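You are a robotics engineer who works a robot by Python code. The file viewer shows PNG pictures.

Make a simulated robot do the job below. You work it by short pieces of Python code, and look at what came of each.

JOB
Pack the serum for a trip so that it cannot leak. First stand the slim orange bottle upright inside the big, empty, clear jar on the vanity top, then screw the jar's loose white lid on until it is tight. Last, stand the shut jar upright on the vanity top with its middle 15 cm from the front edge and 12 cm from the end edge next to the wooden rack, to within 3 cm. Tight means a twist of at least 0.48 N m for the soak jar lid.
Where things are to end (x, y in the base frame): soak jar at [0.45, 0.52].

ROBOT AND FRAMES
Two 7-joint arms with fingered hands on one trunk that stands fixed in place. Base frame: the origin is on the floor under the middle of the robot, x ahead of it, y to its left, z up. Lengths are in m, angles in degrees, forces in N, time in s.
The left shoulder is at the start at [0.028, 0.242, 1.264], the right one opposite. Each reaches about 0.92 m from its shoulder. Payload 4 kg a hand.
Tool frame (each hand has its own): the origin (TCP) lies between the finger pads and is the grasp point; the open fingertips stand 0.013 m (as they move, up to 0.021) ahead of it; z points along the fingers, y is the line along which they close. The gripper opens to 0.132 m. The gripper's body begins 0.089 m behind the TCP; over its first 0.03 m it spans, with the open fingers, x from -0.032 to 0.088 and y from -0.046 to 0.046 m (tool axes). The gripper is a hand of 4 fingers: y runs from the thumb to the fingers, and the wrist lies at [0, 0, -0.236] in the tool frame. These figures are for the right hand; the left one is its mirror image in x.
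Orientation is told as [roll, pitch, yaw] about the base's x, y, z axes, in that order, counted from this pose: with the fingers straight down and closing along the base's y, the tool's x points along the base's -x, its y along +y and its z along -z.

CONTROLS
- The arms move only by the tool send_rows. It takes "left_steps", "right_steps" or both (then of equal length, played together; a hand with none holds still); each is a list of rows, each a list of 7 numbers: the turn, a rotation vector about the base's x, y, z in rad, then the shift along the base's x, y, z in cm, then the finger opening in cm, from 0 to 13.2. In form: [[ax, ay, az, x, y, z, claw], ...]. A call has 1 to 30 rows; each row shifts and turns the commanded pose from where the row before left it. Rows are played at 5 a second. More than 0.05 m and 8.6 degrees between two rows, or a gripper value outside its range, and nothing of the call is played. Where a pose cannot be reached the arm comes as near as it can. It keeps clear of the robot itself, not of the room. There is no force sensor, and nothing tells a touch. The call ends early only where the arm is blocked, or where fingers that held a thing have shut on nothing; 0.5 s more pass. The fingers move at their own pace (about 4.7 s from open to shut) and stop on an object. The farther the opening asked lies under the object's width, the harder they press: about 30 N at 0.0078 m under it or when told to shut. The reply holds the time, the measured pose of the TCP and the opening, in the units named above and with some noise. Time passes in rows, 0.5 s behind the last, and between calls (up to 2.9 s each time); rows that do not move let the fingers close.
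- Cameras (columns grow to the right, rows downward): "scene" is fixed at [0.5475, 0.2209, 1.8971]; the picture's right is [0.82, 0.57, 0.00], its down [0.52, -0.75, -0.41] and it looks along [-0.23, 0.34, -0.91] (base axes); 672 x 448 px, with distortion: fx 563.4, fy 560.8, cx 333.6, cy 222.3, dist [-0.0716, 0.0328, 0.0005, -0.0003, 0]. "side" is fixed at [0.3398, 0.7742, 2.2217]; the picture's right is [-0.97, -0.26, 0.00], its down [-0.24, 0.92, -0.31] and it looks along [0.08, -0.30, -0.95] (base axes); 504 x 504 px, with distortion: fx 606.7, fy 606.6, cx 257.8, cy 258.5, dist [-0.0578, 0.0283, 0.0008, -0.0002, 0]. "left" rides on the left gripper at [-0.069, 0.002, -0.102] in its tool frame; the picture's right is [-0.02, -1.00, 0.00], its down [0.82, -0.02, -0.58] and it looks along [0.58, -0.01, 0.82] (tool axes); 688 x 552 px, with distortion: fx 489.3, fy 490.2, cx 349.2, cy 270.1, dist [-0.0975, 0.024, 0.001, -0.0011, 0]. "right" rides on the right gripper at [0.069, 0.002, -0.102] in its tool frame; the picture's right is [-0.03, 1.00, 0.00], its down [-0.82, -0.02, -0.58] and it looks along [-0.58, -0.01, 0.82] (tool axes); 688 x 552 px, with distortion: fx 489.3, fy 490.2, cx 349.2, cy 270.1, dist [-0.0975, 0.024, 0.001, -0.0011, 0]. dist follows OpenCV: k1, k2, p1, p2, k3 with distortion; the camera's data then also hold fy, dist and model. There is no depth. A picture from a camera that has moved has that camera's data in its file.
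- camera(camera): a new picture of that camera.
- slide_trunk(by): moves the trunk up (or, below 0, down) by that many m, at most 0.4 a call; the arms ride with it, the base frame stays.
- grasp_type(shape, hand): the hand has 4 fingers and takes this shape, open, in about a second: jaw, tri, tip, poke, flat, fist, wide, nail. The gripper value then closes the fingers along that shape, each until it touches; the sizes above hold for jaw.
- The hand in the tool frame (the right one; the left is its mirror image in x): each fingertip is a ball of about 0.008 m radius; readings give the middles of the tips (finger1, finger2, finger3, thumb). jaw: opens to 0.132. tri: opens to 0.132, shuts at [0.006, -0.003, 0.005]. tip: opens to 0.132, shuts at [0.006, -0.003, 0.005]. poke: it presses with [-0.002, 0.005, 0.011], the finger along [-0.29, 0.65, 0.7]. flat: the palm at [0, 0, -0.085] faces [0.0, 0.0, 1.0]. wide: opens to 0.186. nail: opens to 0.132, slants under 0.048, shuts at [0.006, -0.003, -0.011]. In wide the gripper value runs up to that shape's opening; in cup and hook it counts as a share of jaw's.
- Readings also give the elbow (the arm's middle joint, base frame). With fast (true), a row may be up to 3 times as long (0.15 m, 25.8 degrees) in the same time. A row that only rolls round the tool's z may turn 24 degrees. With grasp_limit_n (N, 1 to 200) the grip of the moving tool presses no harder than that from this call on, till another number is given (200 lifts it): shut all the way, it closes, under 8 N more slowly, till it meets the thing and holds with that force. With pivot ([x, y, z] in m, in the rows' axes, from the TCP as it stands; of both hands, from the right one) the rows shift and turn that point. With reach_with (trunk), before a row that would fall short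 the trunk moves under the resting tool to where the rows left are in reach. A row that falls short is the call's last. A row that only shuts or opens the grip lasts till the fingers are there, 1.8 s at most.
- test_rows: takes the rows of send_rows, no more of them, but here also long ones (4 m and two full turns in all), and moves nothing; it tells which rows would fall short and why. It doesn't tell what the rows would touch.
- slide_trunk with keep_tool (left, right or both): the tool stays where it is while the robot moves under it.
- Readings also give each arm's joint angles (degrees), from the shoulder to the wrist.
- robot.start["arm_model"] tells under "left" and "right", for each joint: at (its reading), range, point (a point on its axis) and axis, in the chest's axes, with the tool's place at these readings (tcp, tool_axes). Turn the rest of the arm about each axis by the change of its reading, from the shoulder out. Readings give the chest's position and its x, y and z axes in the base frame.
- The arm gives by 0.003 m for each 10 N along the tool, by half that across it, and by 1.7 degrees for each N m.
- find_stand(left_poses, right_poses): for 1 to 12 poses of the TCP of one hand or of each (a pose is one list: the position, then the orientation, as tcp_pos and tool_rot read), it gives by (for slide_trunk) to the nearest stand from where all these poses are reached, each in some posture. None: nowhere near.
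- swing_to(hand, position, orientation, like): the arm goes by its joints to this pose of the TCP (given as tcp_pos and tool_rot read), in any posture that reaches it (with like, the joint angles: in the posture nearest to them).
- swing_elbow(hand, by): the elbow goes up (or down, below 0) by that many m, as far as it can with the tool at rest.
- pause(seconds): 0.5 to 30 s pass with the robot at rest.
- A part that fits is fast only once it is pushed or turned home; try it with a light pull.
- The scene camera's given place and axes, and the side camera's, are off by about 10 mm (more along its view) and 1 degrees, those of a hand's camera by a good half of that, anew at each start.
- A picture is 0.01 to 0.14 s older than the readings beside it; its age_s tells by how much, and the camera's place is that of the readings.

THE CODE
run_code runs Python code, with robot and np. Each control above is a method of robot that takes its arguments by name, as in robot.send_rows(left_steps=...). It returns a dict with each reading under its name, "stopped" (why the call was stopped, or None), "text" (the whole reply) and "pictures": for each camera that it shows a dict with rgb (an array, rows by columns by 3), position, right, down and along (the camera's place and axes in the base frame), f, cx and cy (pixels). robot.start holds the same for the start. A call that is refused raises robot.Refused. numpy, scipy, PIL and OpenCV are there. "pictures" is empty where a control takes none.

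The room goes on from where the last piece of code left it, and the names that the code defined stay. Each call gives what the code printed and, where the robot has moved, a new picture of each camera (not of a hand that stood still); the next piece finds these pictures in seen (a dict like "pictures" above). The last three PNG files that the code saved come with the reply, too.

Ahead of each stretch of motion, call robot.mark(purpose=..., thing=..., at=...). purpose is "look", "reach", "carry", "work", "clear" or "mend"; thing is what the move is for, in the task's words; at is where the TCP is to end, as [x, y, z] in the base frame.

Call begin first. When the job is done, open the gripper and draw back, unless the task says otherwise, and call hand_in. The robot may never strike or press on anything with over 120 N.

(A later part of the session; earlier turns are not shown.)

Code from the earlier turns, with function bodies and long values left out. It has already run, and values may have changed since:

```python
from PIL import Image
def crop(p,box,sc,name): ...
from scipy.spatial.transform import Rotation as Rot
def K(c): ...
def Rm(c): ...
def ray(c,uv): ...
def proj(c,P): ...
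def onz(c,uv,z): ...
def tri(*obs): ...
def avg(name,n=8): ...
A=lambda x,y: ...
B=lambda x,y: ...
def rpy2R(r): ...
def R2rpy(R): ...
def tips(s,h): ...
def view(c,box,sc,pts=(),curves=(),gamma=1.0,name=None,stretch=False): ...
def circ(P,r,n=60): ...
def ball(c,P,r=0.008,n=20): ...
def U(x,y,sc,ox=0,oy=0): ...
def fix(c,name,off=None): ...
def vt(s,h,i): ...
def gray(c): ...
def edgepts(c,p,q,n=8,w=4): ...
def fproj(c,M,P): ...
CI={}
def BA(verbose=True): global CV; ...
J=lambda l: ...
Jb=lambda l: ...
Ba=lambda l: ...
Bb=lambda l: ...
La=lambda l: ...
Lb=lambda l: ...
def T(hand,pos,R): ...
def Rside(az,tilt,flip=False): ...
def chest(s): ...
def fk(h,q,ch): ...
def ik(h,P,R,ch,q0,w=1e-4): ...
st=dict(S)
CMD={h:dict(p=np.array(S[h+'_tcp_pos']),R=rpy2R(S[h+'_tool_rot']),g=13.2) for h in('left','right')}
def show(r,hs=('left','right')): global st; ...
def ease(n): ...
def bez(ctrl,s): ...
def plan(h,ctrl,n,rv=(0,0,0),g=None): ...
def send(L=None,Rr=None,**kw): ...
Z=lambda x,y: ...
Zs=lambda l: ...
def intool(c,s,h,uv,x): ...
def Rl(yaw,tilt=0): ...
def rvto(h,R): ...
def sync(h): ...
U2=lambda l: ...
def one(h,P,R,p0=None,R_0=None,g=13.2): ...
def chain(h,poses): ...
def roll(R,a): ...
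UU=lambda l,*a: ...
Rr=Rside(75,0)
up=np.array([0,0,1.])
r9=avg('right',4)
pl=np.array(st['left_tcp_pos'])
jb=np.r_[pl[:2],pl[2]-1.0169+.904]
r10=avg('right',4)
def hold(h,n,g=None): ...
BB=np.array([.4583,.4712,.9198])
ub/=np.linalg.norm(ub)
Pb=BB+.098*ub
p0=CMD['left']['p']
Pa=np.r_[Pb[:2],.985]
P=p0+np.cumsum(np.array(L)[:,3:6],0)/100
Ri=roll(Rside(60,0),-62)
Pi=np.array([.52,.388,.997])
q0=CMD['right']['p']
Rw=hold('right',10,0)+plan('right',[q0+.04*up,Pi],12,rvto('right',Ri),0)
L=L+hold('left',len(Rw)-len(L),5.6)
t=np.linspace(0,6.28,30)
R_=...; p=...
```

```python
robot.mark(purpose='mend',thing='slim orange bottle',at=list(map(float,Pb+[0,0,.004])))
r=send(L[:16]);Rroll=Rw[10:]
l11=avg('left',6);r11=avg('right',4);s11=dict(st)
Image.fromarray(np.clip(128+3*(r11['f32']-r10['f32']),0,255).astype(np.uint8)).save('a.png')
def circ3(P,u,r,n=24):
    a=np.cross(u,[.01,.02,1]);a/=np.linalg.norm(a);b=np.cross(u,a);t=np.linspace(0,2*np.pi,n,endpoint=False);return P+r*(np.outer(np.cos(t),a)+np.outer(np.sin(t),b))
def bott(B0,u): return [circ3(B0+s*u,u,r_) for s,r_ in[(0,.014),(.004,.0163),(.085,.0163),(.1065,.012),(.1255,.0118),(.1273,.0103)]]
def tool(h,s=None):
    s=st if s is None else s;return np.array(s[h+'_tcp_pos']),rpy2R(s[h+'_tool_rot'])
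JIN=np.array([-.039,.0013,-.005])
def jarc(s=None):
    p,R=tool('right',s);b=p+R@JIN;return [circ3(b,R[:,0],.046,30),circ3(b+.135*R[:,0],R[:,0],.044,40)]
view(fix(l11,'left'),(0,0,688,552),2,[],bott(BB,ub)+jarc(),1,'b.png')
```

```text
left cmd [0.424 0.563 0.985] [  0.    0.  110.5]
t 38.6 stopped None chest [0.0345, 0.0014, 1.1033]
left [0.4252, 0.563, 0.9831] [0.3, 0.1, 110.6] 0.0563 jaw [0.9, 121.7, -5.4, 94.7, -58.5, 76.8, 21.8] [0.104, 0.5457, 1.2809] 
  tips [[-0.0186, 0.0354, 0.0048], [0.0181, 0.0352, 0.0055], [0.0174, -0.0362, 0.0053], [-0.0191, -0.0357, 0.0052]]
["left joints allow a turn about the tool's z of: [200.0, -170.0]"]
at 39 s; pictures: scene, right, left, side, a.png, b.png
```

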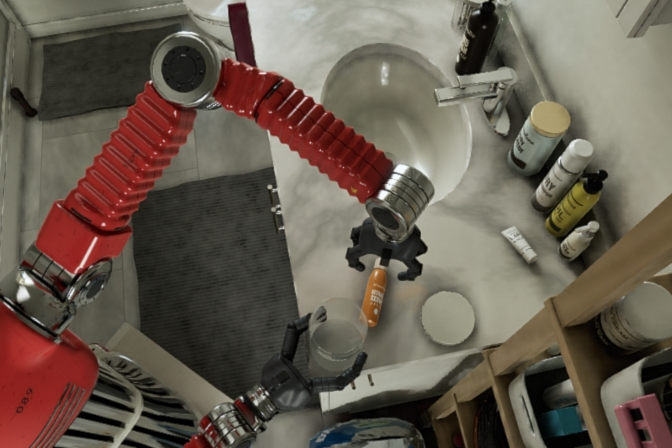

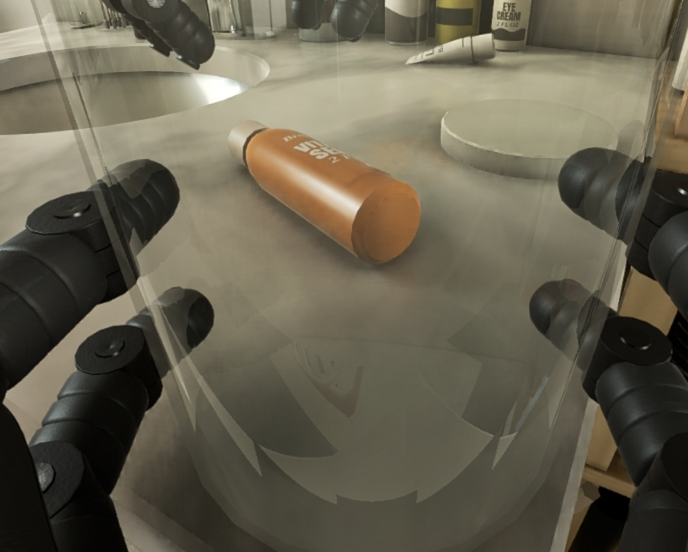

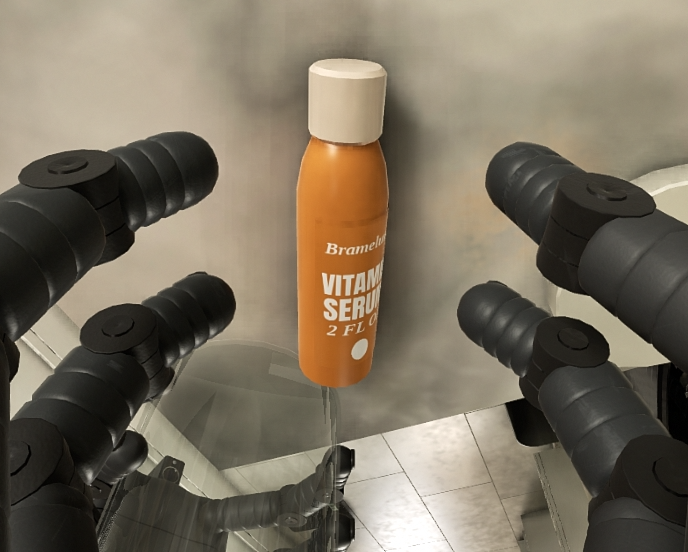

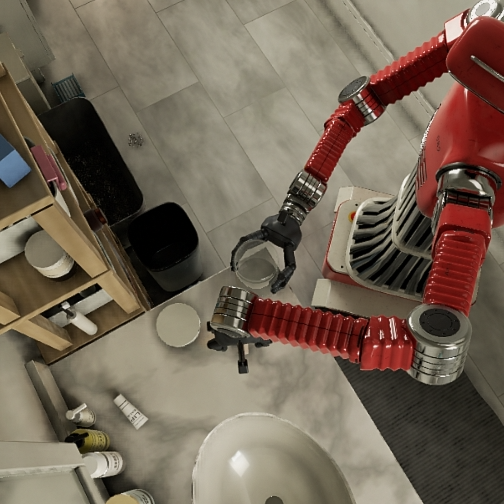

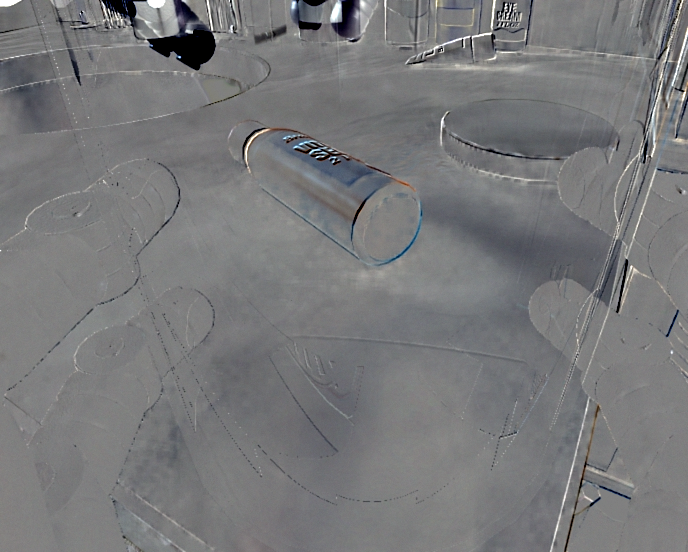

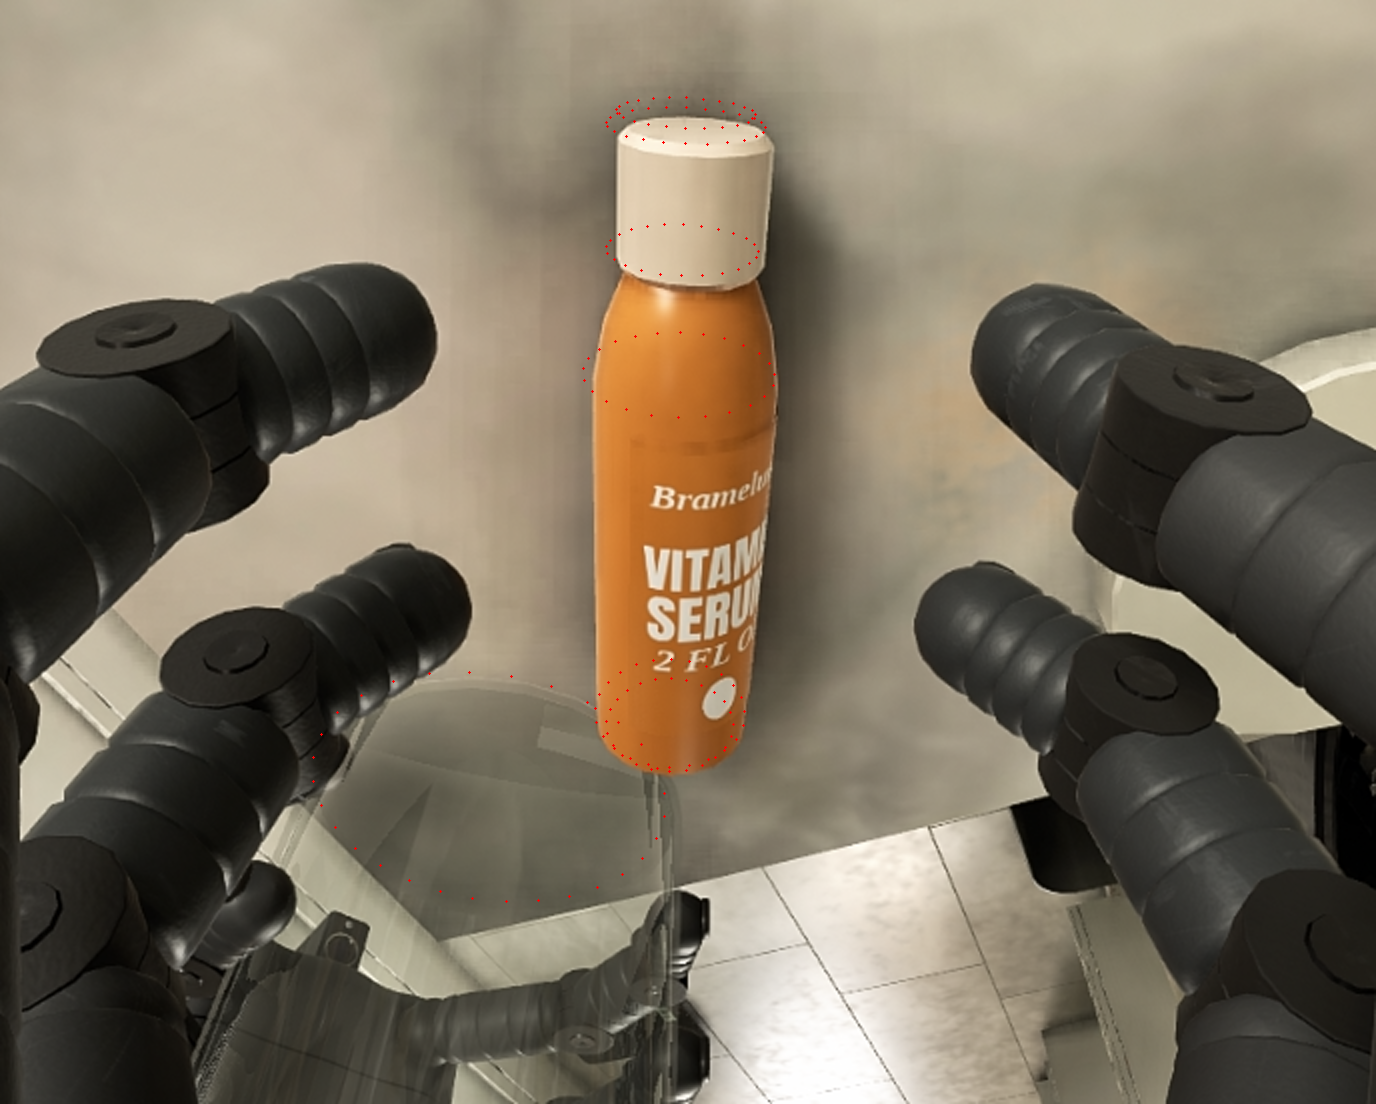

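```python
BB=np.array([.4588,.4706,.9195]);ub=np.array([-.343,.939,0]);ub/=np.linalg.norm(ub)
CMD['left']['p']=np.array([.4250,.563,.9843])
Pb=np.array([.4259,.5608,.9232])
robot.mark(purpose='mend',thing='slim orange bottle',at=list(map(float,Pb)))
L=plan('left',[Pb],9,(0,0,-.5),4.6)+hold('left',1,4.6)+hold('left',5,0)
r=send(L,Rroll+hold('right',3,0),grasp_limit_n=25)
l12=avg('left',4);r12=avg('right',4);s12=dict(st);print(tips(st,'left'))
```

```text
left cmd [0.4259 0.5608 0.9232] [  0.   0. 110.]
right cmd [0.52  0.388 0.997] [ 90.  28. -30.]
t 42.0 stopped None chest [0.0346, 0.0014, 1.1033]
left [0.4251, 0.5607, 0.9233] [0.2, 0.1, 110.1] 0.0222 jaw [-3.1, 118.7, -7.0, 97.9, -62.7, 69.9, 23.9] [0.1134, 0.5531, 1.2605] 
  tips [[-0.0174, 0.017, 0.0046], [0.0185, 0.0187, 0.0055], [0.0174, -0.0209, 0.0051], [-0.0191, -0.0168, 0.0055]]
right [0.5205, 0.3876, 0.9955] [90.0, 28.2, -30.1] 0.0845 jaw [66.9, -12.6, -75.7, 80.6, -7.3, -28.5, 88.7] [0.351, -0.1366, 0.9383] 
  tips [[0.0182, 0.0515, 0.0054], [-0.0176, 0.0516, 0.0053], [-0.018, -0.0484, 0.0047], [0.0171, -0.0492, 0.0055]]
["left joints allow a turn about the tool's z of: [200.0, -170.0]", "right joints allow a turn about the tool's z of: [40.0, -130.0]"]
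[[0.4031 0.5712 0.9187]
 [0.4139 0.5369 0.9179]
 [0.4507 0.5515 0.9182]
 [0.4343 0.5844 0.9177]]
at 42 s; pictures: scene, right, left, side
```

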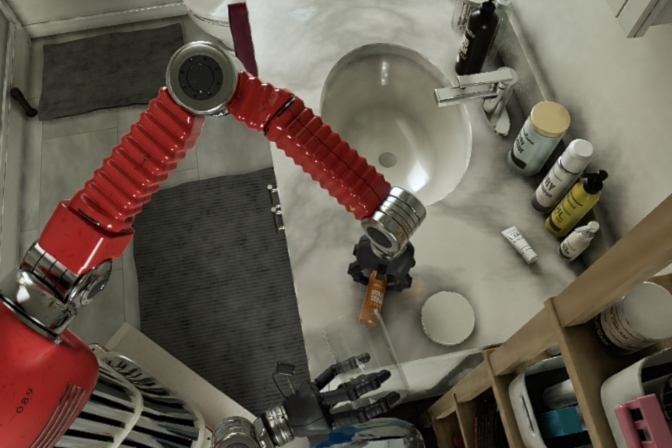

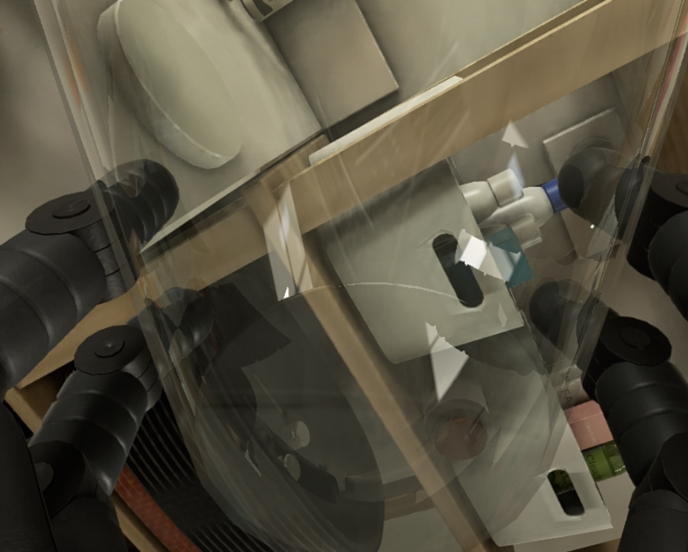

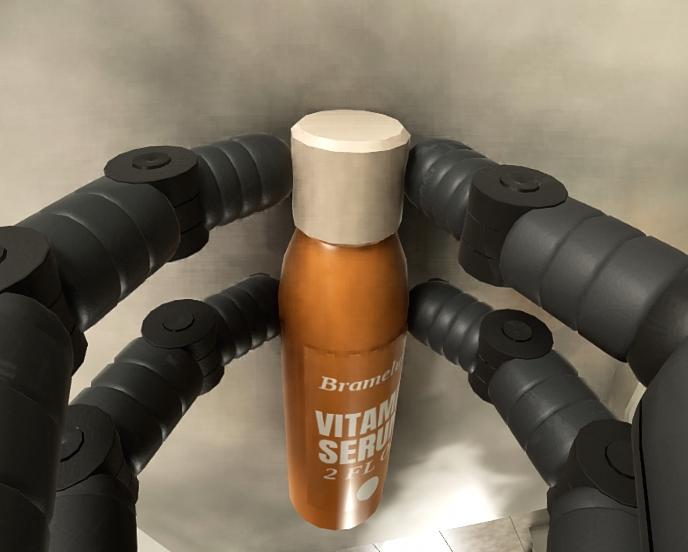

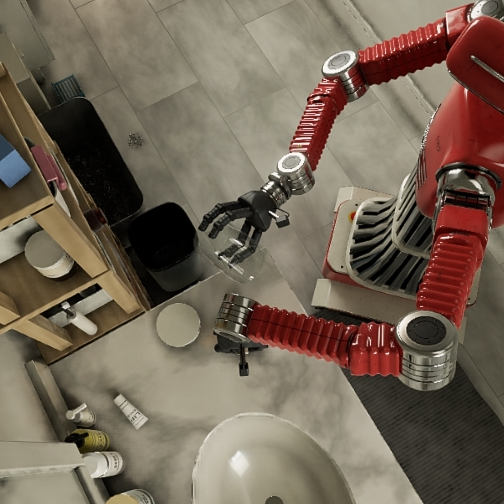

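```python
robot.mark(purpose='mend',thing='slim orange bottle',at=[.353,.478,1.09])
r=send([[0,0,0,-.03,.01,.15,0],[0,0,0,-.08,.03,.3,0],[0,0,0,-.12,.05,.35,0],[0,0,0,-.12,.05,.3,0],[0,0,0,-.08,.03,.2,0]])
l13=avg('left',4);s13=dict(st);sc13=avg('scene',12);sd13=avg('side',12)
Image.fromarray(np.clip(128+3*(l13['f32']-l12['f32']),0,255).astype(np.uint8)).save('a.png')
cv=jarc(s12)
i1=view(fix(sc13,'scene'),(290,290,430,430),6,[],cv,stretch=True);i2=view(fix(sd13,'side'),(185,195,290,300),8,[],cv,stretch=True)
Image.fromarray(np.hstack([i1,i2])).save('b.png')
```

```text
left cmd [0.4216 0.5625 0.9362] [  0.   0. 110.]
t 43.4 stopped None chest [0.0346, 0.0014, 1.1033]
left [0.421, 0.5626, 0.935] [0.2, 0.1, 110.1] 0.0223 jaw [-0.7, 119.1, -7.9, 97.7, -62.0, 71.5, 23.2] [0.1072, 0.5521, 1.264] 
  tips [[-0.0187, 0.0185, 0.004], [0.0176, 0.0181, 0.0043], [0.018, -0.0193, 0.0044], [-0.0196, -0.0167, 0.0041]]
["left joints allow a turn about the tool's z of: [200.0, -170.0]"]
at 43 s; pictures: scene, left, side, a.png, b.png
```

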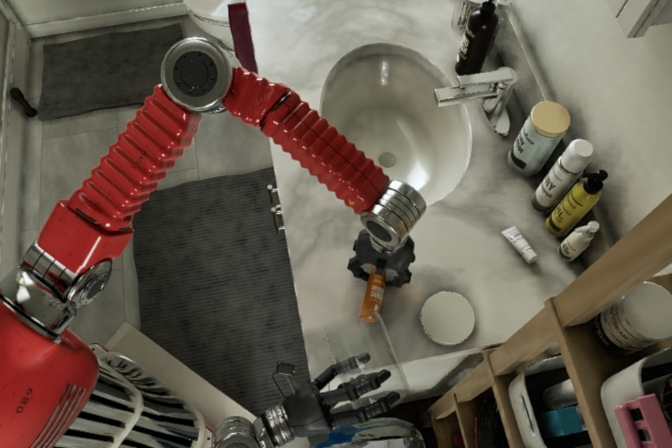

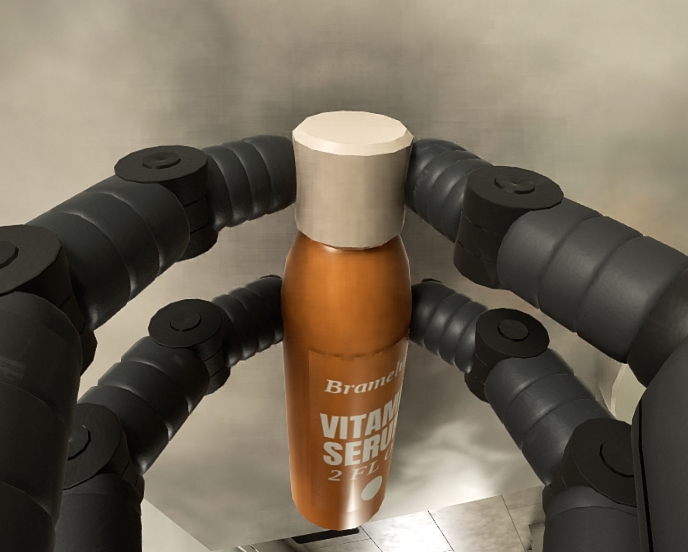

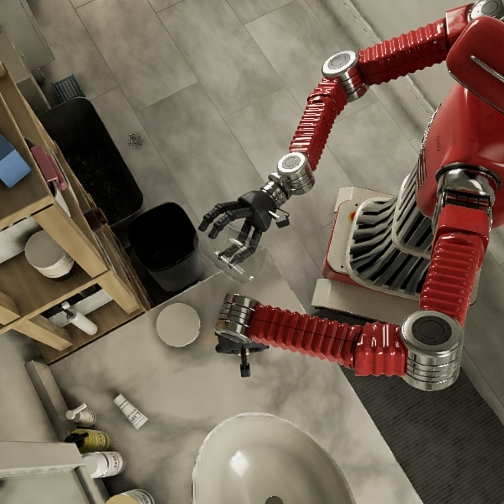

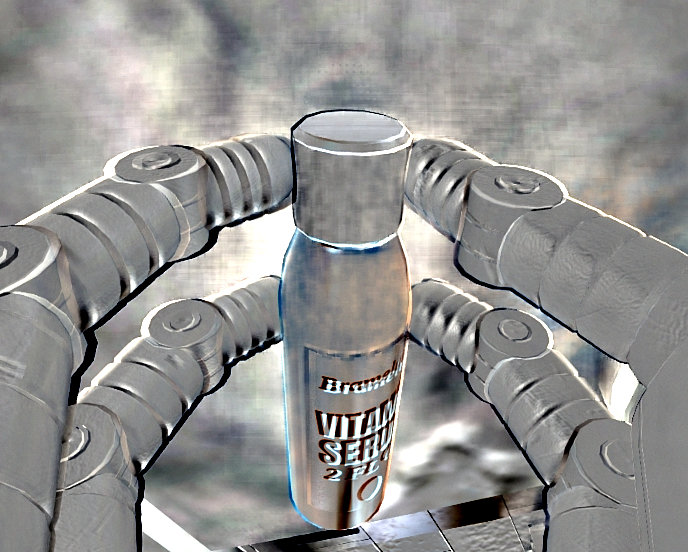

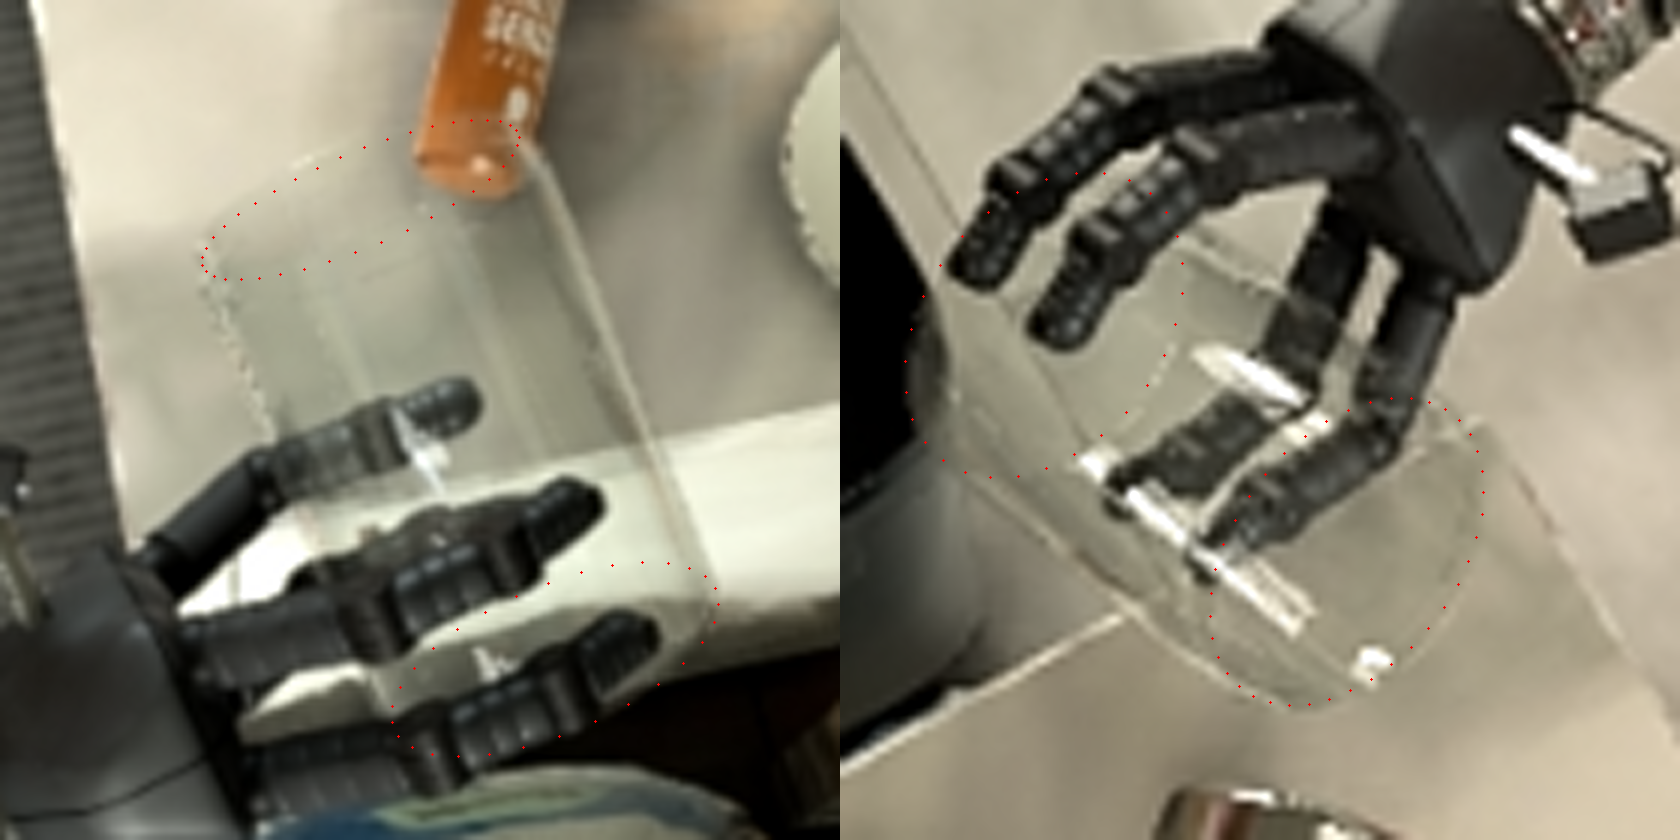

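```python
BIN=np.array([.096,0,.003])   # bottle foot in the left tool frame
pr,Rj=tool('right',s12);uj,yj,zj=Rj.T;M=pr+Rj@(JIN+[.135,0,0]);print(M,uj,yj)
Rins=np.c_[-uj,np.cross(-yj,-uj),-yj];print(R2rpy(Rins))
def planpt(h,pt,ctrl,n,R1,g):
    c=CMD[h];s=ease(n);Q=bez([c['p']+c['R']@pt]+list(ctrl),s);rv=Rot.from_matrix(R1@c['R'].T).as_rotvec()
    Rs=[Rot.from_rotvec(rv*x).as_matrix()@c['R'] for x in s];P=np.array([q-R@pt for q,R in zip(Q,Rs)])
    return [[*map(float,rv*(s[i+1]-s[i])),*map(float,100*(P[i+1]-P[i])),float(g)] for i in range(n)],P,Rs
sync('left')
Lb,P,Rs=planpt('left',BIN,[[.40,.49,.95],[.385,.475,1.03],M+.04*uj-.006*yj,M+.012*uj-.012*yj],18,Rins,0)
rim=np.vstack([circ3(M-s*uj,uj,.0475,60) for s in(0,.02,.04,.06)])
for p,R in zip(P,Rs):
    seg=p+np.linspace(BIN,BIN-[.127,0,0],20)@R.T
    print(p,round(np.linalg.norm(seg[:,None]-rim,axis=2).min()-.0163,4),round(seg[:,2].min()-.0163-.9035,4))
print(robot.test_rows(left_steps=Lb+[[0,0,0,*map(float,-4*uj),0]]*2)['text'])
r=send(Lb[:4]);l14=avg('left',4)
Image.fromarray(np.clip(128+3*(l14['f32']-l13['f32']),0,255).astype(np.uint8)).save('a.png')
```

```text
[0.4453 0.4254 1.042 ] [-0.7625  0.442   0.4726] [ 0.4088 -0.237   0.8813]
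[  0.  -28.2 149.9]
[0.421  0.5626 0.935 ] 0.0501 0.0122
[0.4191 0.5628 0.9359] 0.0503 0.0127
[0.4139 0.5633 0.9385] 0.0507 0.0141
[0.4059 0.5639 0.9432] 0.0502 0.017
[0.3958 0.564  0.9502] 0.0485 0.0216
[0.3847 0.5633 0.9598] 0.0458 0.0283
[0.3734 0.5614 0.9719] 0.04 0.0371
[0.3628 0.5579 0.9861] 0.0339 0.0477
[0.3536 0.5528 1.002 ] 0.0282 0.0598
[0.3463 0.546  1.0187] 0.024 0.0726
[0.3413 0.5377 1.0354] 0.0218 0.0855
[0.3388 0.5281 1.0514] 0.022 0.0978
[0.3389 0.5175 1.0656] 0.0238 0.1086
[0.3415 0.5063 1.0769] 0.0258 0.1169
[0.3461 0.4956 1.0842] 0.0268 0.1216
[0.3515 0.4865 1.0871] 0.0259 0.1223
[0.3558 0.4801 1.0868] 0.0238 0.1204
[0.3584 0.4765 1.0857] 0.0219 0.1182
[0.3593 0.4753 1.0851] 0.0212 0.1173
every row is in reach
left fingertips at the last pose, as now bent (base frame): [[0.397, 0.434, 1.052], [0.424, 0.417, 1.035], [0.442, 0.45, 1.034], [0.413, 0.464, 1.053]]
left cmd [0.3958 0.564  0.9502] [  1.0917  -3.4616 114.9003]
t 44.7 stopped None chest [0.0344, 0.0016, 1.1033]
left [0.3958, 0.5635, 0.9527] [1.0, -3.4, 114.9] 0.0223 jaw [4.8, 122.4, -13.0, 101.7, -62.2, 72.9, 29.0] [0.0902, 0.5437, 1.2858] 
  tips [[-0.0187, 0.0185, 0.004], [0.0176, 0.0181, 0.0043], [0.018, -0.0193, 0.0044], [-0.0196, -0.0167, 0.0041]]
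["left joints allow a turn about the tool's z of: [200.0, -160.0]"]
at 45 s; pictures: scene, left, side, a.png
```

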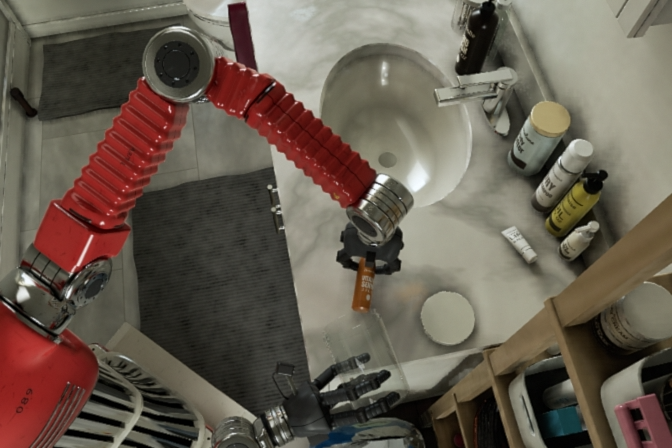

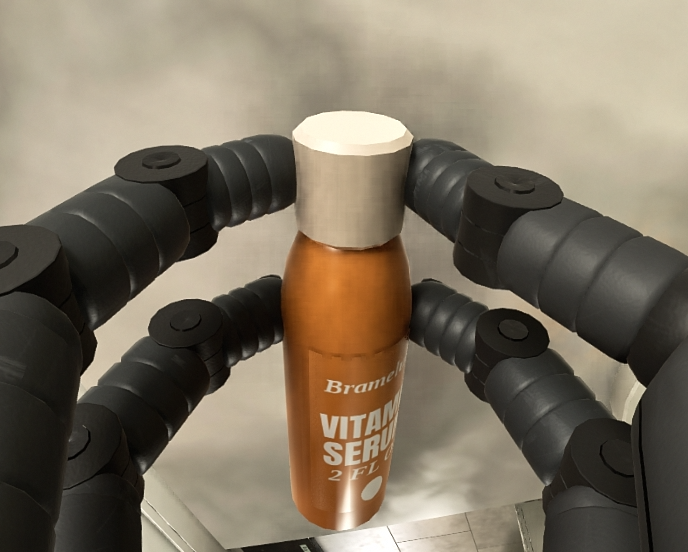

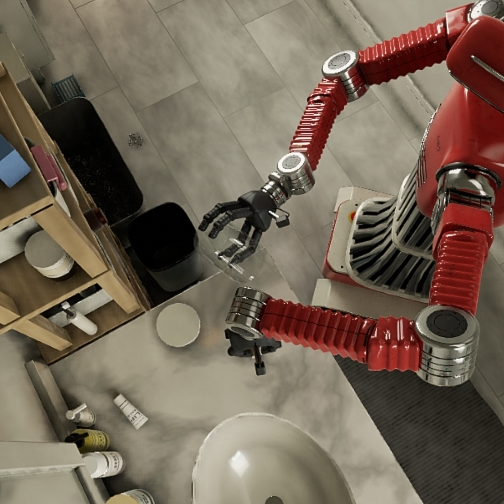

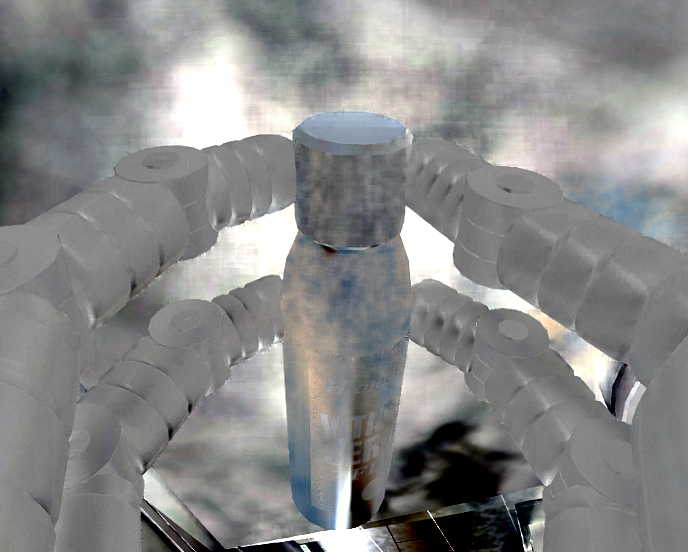

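```python
Lb,P,Rs=planpt('left',BIN,[[.40,.485,.975],[.385,.470,1.045],M+.05*uj-.008*yj,M+.02*uj-.012*yj,M-.04*uj-.016*yj],19,Rins,0)
# finish the turn before the foot enters
def planpt2(h,pt,ctrl,n,R1,g,frac):
    c=CMD[h];s=ease(n);Q=bez([c['p']+c['R']@pt]+list(ctrl),s);rv=Rot.from_matrix(R1@c['R'].T).as_rotvec()
    t=np.clip(np.arange(n+1)/n/frac,0,1);a=t*t*(3-2*t)
    Rs=[Rot.from_rotvec(rv*x).as_matrix()@c['R'] for x in a];P=np.array([q-R@pt for q,R in zip(Q,Rs)])
    return [[*map(float,rv*(a[i+1]-a[i])),*map(float,100*(P[i+1]-P[i])),float(g)] for i in range(n)],P,Rs
Lb,P,Rs=planpt2('left',BIN,[[.40,.485,.975],[.385,.470,1.045],M+.05*uj-.008*yj,M+.02*uj-.012*yj,M-.04*uj-.016*yj],19,Rins,0,.75)
cl=[]
for p,R in zip(P,Rs):
    seg=p+np.linspace(BIN,BIN-[.127,0,0],20)@R.T;cl.append(np.linalg.norm(seg[:,None]-rim,axis=2).min()-.0163)
print(np.array(cl));assert min(cl)>.012
robot.mark(purpose='carry',thing='slim orange bottle',at=list(map(float,M-.062*uj-.025*yj-Rins@BIN)))
r=send(Lb);l15=avg('left',6);r15=avg('right',4);s15=dict(st);sc15=avg('scene',8)
p,R=tool('left');cv=bott(p+R@BIN,-R[:,0])+jarc()
print(Rj.T@(p+R@BIN-M),st['right_tcp_pos'])
view(fix(l15,'left'),(0,0,688,552),2,[],cv,.8,'a.png');view(fix(r15,'right'),(0,0,688,300),2,[],cv,.8,'b.png')
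```

```text
[0.0485 0.048  0.0468 0.0434 0.0383 0.0326 0.0274 0.024  0.0234 0.0257 0.0285 0.0269 0.0216 0.0178 0.0172 0.0168 0.0161 0.0156 0.0154 0.0152]
left cmd [0.3973 0.4532 1.057 ] [  0.  -28.2 149.9]
t 48.7 stopped None chest [0.0346, 0.0013, 1.1035]
left [0.3966, 0.4525, 1.0559] [0.2, -28.2, 149.8] 0.022 jaw [-15.1, 137.6, 16.5, 97.7, -53.0, 101.6, 78.0] [0.1803, 0.4758, 1.3363] 
  tips [[-0.0187, 0.0185, 0.004], [0.018, 0.0178, 0.0048], [0.018, -0.0193, 0.0044], [-0.019, -0.0157, 0.0039]]
["left joints allow a turn about the tool's z of: [260.0, -100.0]"]
[-0.0403 -0.0171 -0.0011] [0.5203, 0.3876, 0.9953]
at 49 s; pictures: scene, left, side, a.png, b.png
```

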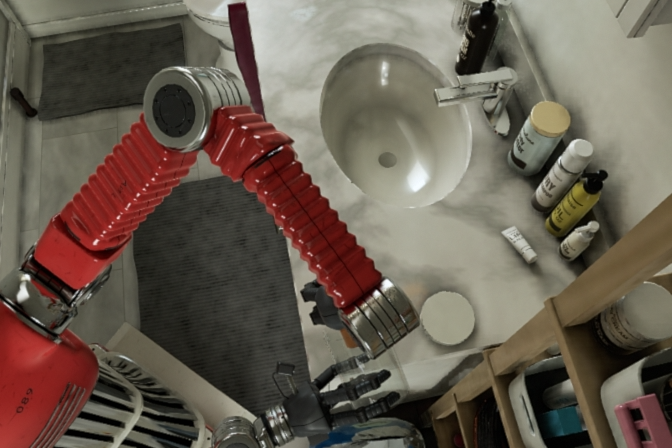

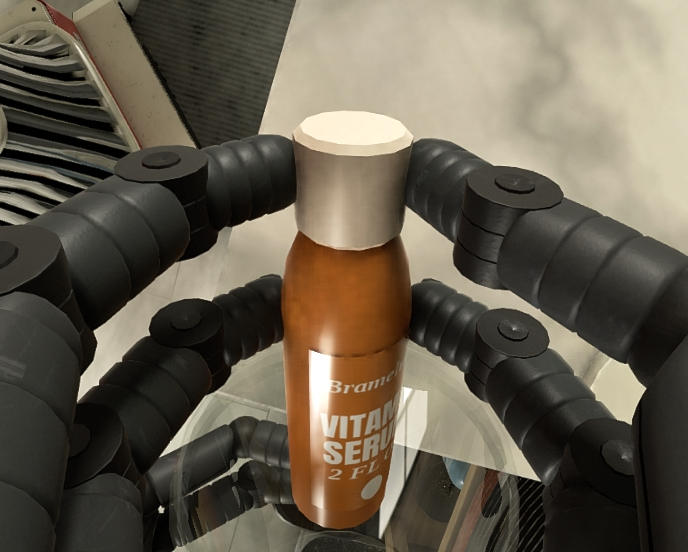

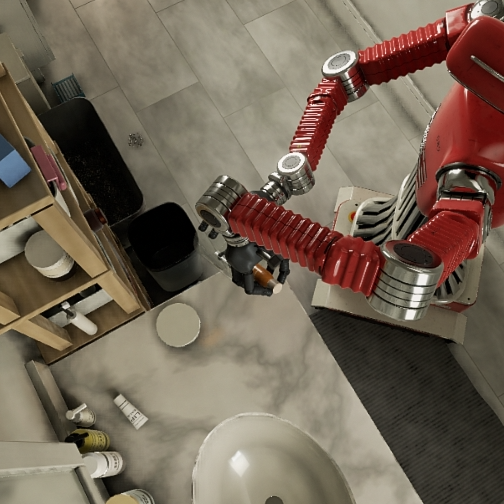

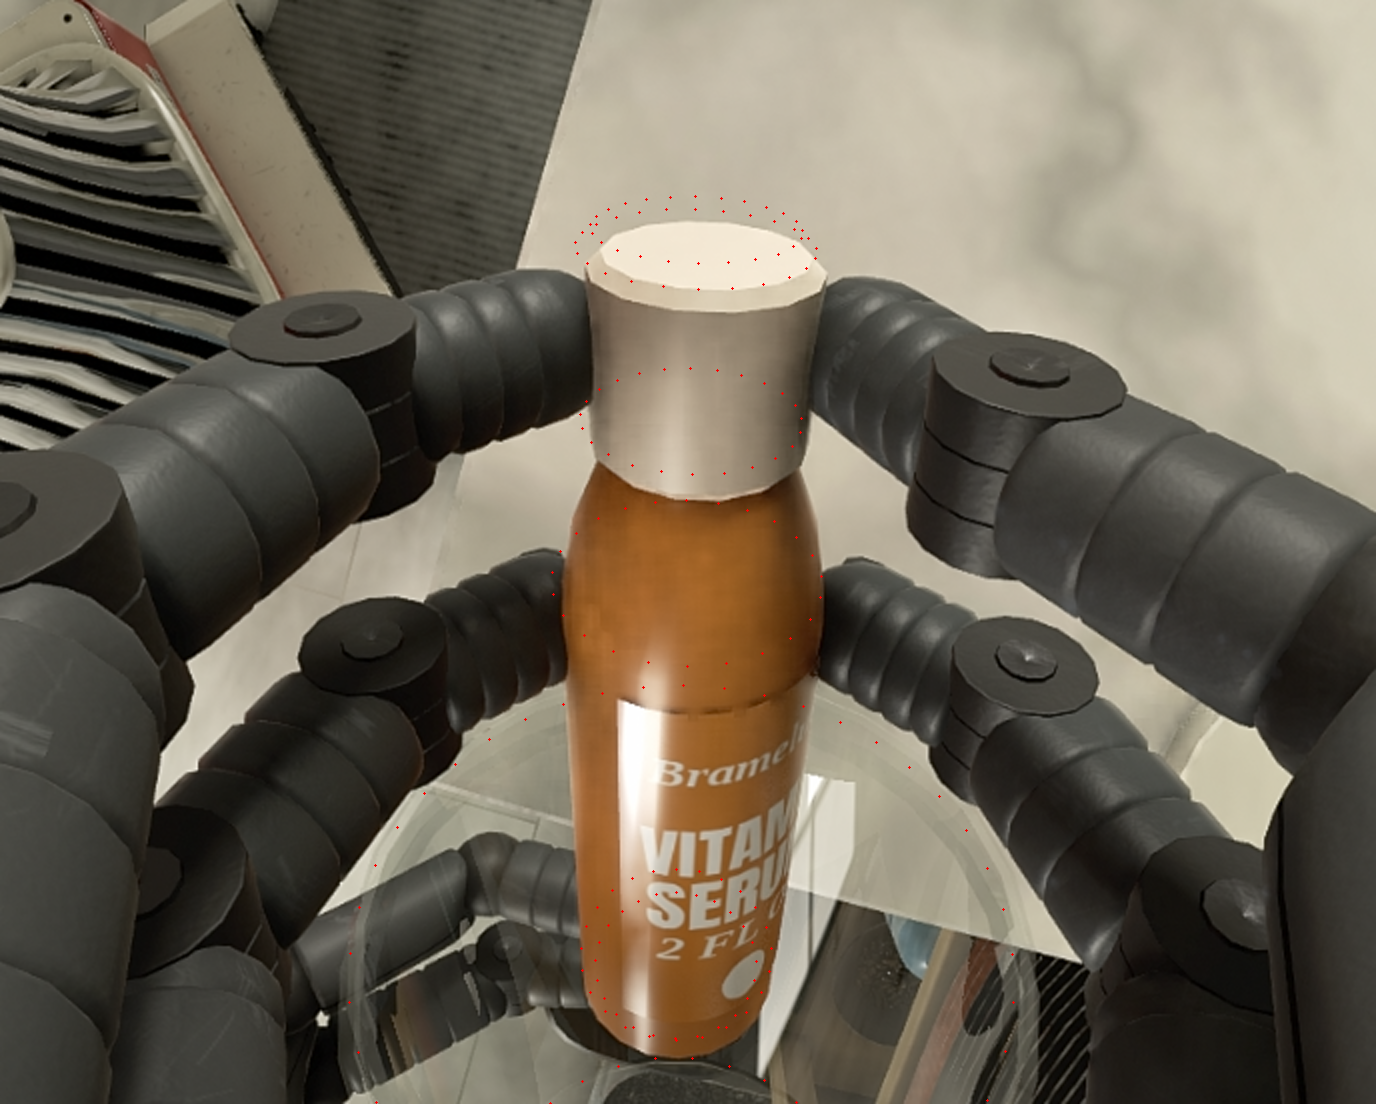

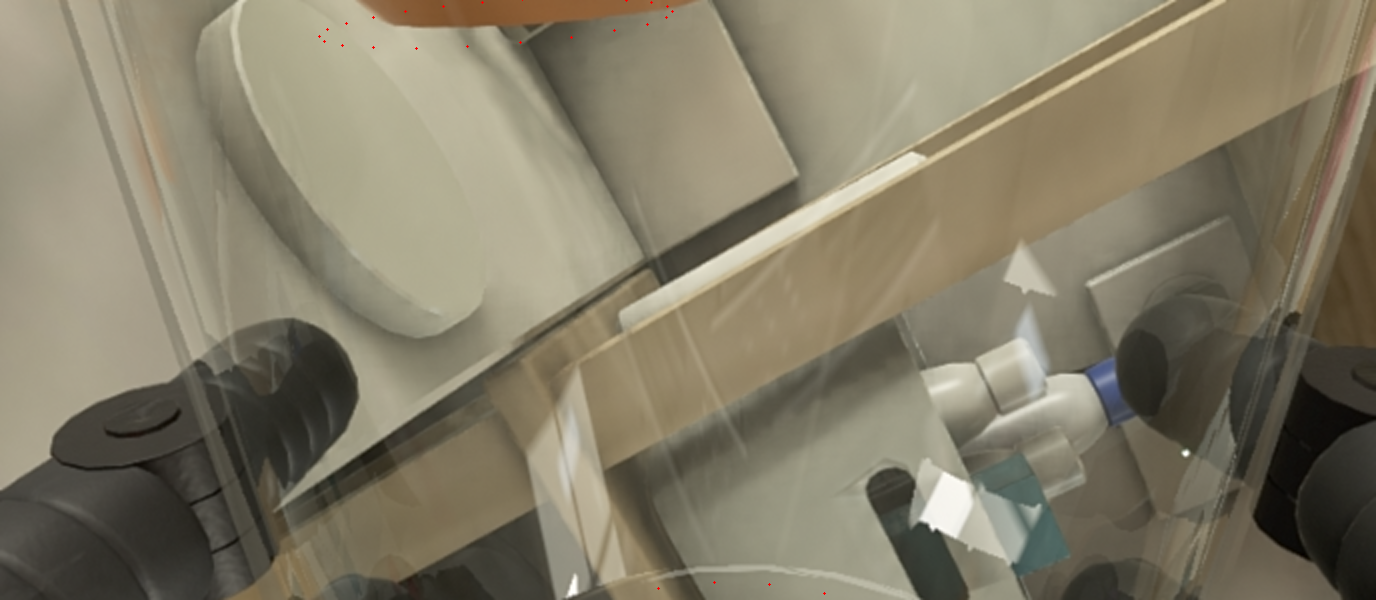

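```python
p0=CMD['left']['p']
L=plan('left',[p0-.02*uj-.002*yj,p0-.0235*uj-.0105*yj+.001*zj],6,g=0)+hold('left',1,0)+hold('left',1,4.4)
r=send(L);l16=avg('left',4);r16=avg('right',4)
```

```text
left cmd [0.4114 0.4462 1.0367] [  0.  -28.2 149.9]
t 51.5 stopped None chest [0.0346, 0.0014, 1.1035]
left [0.4121, 0.4463, 1.037] [0.2, -28.2, 149.7] 0.0444 jaw [-19.2, 138.9, 17.4, 96.3, -52.8, 98.8, 78.4] [0.199, 0.4697, 1.3337] 
  tips [[-0.0181, 0.0296, 0.0046], [0.0178, 0.0302, 0.0045], [0.0183, -0.0302, 0.006], [-0.0186, -0.03, 0.0055]]
["left joints allow a turn about the tool's z of: [260.0, -100.0]"]
at 52 s; pictures: scene, left, side
```

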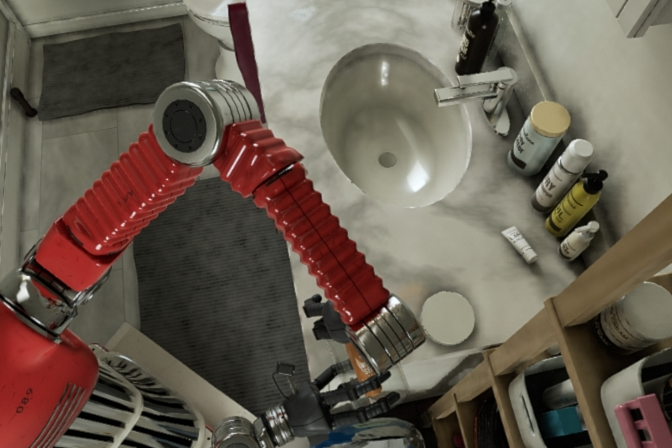

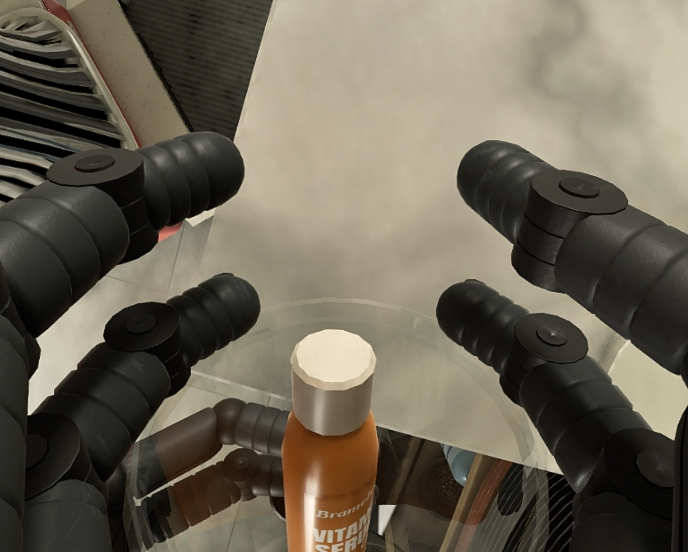

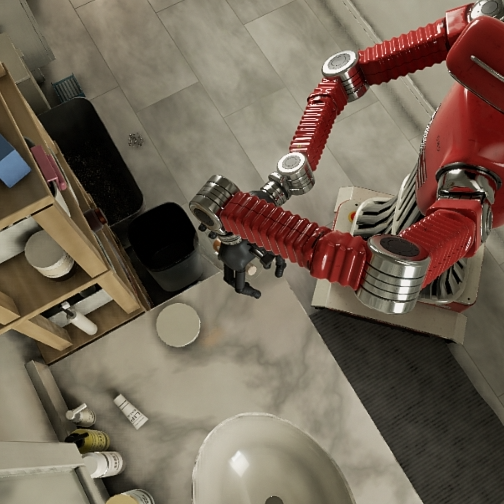

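```python
LID=np.array([.5702,.5617]);W2=np.array([.433,.425])
sync('left');sync('right');p0=CMD['left']['p'];q0=CMD['right']['p']
Pa=np.r_[LID-[.004,0],.985]
L,PLs,RLs=planpt2('left',np.zeros(3),[p0+.06*uj,[.40,.55,1.08],[.50,.61,1.05],Pa+[0,0,.04],Pa],18,Rl(185,0),11.8,1.)
for i in range(5): L[i][6]=4.4
Q1=np.r_[W2,.9465]+.005*Rr[:,2]
Rw,PRs,RRs=planpt2('right',np.zeros(3),[Q1+.045*up,Q1],20,Rr,0,.9)
k=6;Rw=hold('right',k,0)+Rw;L=L+hold('left',len(Rw)-len(L),11.8)
hand=np.array([[x,y*s,z] for x in(-.018,.018) for s in(-1,1) for y,z in[(.067,.005),(.066,-.018),(.056,-.05),(.03,-.09)]])
t=np.linspace(0,6.28,40);jp=np.vstack([np.c_[x+0*t,.0475*np.cos(t),.0475*np.sin(t)-.005] for x in np.linspace(-.039,.096,10)]+[[[-.027,-.066,-.02],[-.027,.066,-.02]]])
for i in range(len(Rw)+1):
    a=min(i,18);b=max(i-k,0);H=hand@RLs[a].T+PLs[a];Jp=jp@RRs[b].T+PRs[b]
    print(i,round(np.linalg.norm(H[:,None]-Jp,axis=2).min()-.01,3),round(Jp[:,2].min(),4),PLs[a]-.236*RLs[a][:,2])
print(robot.test_rows(left_steps=L,right_steps=Rw)['text'])
```

```text
0 0.01 0.9241 [0.5086 0.3904 1.245 ]
1 0.012 0.9241 [0.5061 0.3923 1.2467]
2 0.017 0.9241 [0.4993 0.3983 1.2515]
3 0.025 0.9241 [0.4903 0.4093 1.2589]
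4 0.032 0.9241 [0.4825 0.4263 1.2676]
5 0.038 0.9241 [0.4793 0.4479 1.2757]
6 0.045 0.9241 [0.4814 0.4714 1.2816]
7 0.042 0.9242 [0.4878 0.4942 1.2851]
8 0.022 0.9244 [0.4973 0.5151 1.2861]
9 0.008 0.9248 [0.5088 0.5331 1.2848]
10 0.023 0.9254 [0.5215 0.5473 1.2814]
11 0.03 0.9264 [0.5343 0.5574 1.2759]
12 0.042 0.9276 [0.5462 0.5633 1.2688]
13 0.05 0.9291 [0.5564 0.5656 1.2602]
14 0.056 0.9308 [0.5638 0.565  1.2505]
15 0.06 0.9312 [0.5679 0.5632 1.2402]
16 0.063 0.9309 [0.5685 0.5618 1.2306]
17 0.066 0.9303 [0.5671 0.5615 1.2236]
18 0.07 0.9293 [0.5662 0.5617 1.221 ]
19 0.074 0.9275 [0.5662 0.5617 1.221 ]
20 0.078 0.9249 [0.5662 0.5617 1.221 ]
21 0.08 0.9216 [0.5662 0.5617 1.221 ]
22 0.081 0.9179 [0.5662 0.5617 1.221 ]
23 0.082 0.9142 [0.5662 0.5617 1.221 ]
24 0.082 0.9108 [0.5662 0.5617 1.221 ]
25 0.082 0.9084 [0.5662 0.5617 1.221 ]
26 0.082 0.9075 [0.5662 0.5617 1.221 ]
every row is in reach
left fingertips at the last pose, as now bent (base frame): [[0.551, 0.53, 0.98], [0.586, 0.533, 0.98], [0.581, 0.593, 0.979], [0.544, 0.59, 0.98]]
right fingertips at the last pose, as now bent (base frame): [[0.486, 0.42, 0.965], [0.485, 0.42, 0.929], [0.389, 0.446, 0.93], [0.388, 0.446, 0.966]]
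at 52 s; pictures: scene, side
```

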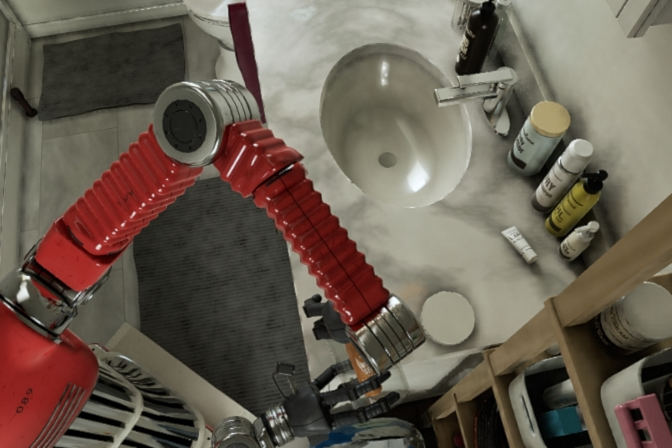

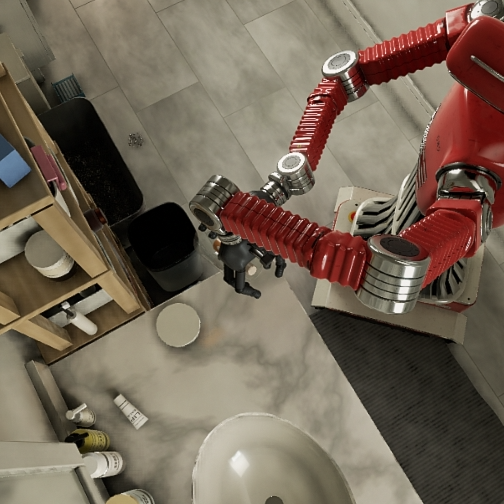

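```python
print(tri((CV['l4'],np.array([233,481.])),(CV['sc0'],U(1093,600,2))),tri((CV['l4'],np.array([272,119.])),(CV['l5'],U(849,565,2)),(CV['r5'],U(1114,620,2))))
L,PLs,RLs=planpt2('left',np.zeros(3),[p0+.07*uj,[.385,.585,1.085],[.49,.63,1.06],Pa+[-.01,0,.04],Pa],19,Rl(185,0),11.8,1.)
for i in range(5): L[i][6]=4.4
L=L+hold('left',len(Rw)-len(L),11.8);cl=[]
for i in range(len(Rw)+1):
    a=min(i,19);b=max(i-k,0);H=hand@RLs[a].T+PLs[a];Jp=jp@RRs[b].T+PRs[b];cl.append(np.linalg.norm(H[:,None]-Jp,axis=2).min()-.01)
print(np.array(cl));assert min(cl[3:])>.02
t_=robot.test_rows(left_steps=L,right_steps=Rw)['text'];print(t_[:30]);assert t_.startswith('every')
robot.mark(purpose='reach',thing='white lid',at=[.5702,.5617,.917])
r=send(L,Rw);l17=avg('left',6);r17=avg('right',6);s17=dict(st)
cv=[circ(CI[k_]['p'][:3],CI[k_]['p'][3],40) for k_ in('lid','lidb')]
view(fix(l17,'left'),(0,0,688,552),2,[],cv,1,'a.png')
```

```text
(array([0.6564, 0.5481, 1.2206]), [array([-3. , -1.8]), array([ 1.7, -0.8])]) (array([0.6525, 0.5485, 0.9016]), [array([2.5, 1.4]), array([-1.4,  1.3]), array([-1.7,  1.3])])
[0.0104 0.0121 0.0175 0.0252 0.0346 0.0435 0.0532 0.0572 0.0456 0.0312 0.028  0.039  0.0442 0.0516 0.0551 0.058  0.0609 0.0647 0.0696 0.0739 0.0776 0.0798
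 0.081  0.0815 0.0817 0.0817 0.0816]
every row is in reach
left fin
left cmd [0.5662 0.5617 0.985 ] [  -0.   -0. -175.]
right cmd [0.4343 0.4298 0.9465] [105.  90.   0.]
t 57.2 stopped None chest [0.0347, 0.0013, 1.1028]
left [0.5673, 0.5612, 0.9859] [0.0, -0.1, -175.2] 0.117 jaw [-36.3, 133.8, 19.0, 61.7, -47.1, 79.4, 86.4] [0.2498, 0.4917, 1.2631] 
  tips [[-0.0179, 0.0667, 0.0055], [0.0175, 0.0674, 0.0053], [0.0182, -0.0667, 0.0052], [-0.0192, -0.0671, 0.0054]]
right [0.434, 0.43, 0.9461] [-67.7, 89.6, -173.0] 0.0844 jaw [56.2, -16.3, -74.2, 78.2, 15.1, -16.3, 118.3] [0.3049, -0.1124, 0.8923] 
  tips [[0.0182, 0.0515, 0.0054], [-0.0176, 0.0516, 0.0053], [-0.018, -0.0484, 0.0047], [0.0171, -0.0492, 0.0055]]
["left joints allow a turn about the tool's z of: [260.0, -90.0]", "right joints allow a turn about the tool's z of: [0.0, -190.0]"]
at 57 s; pictures: scene, right, left, side, a.png
```

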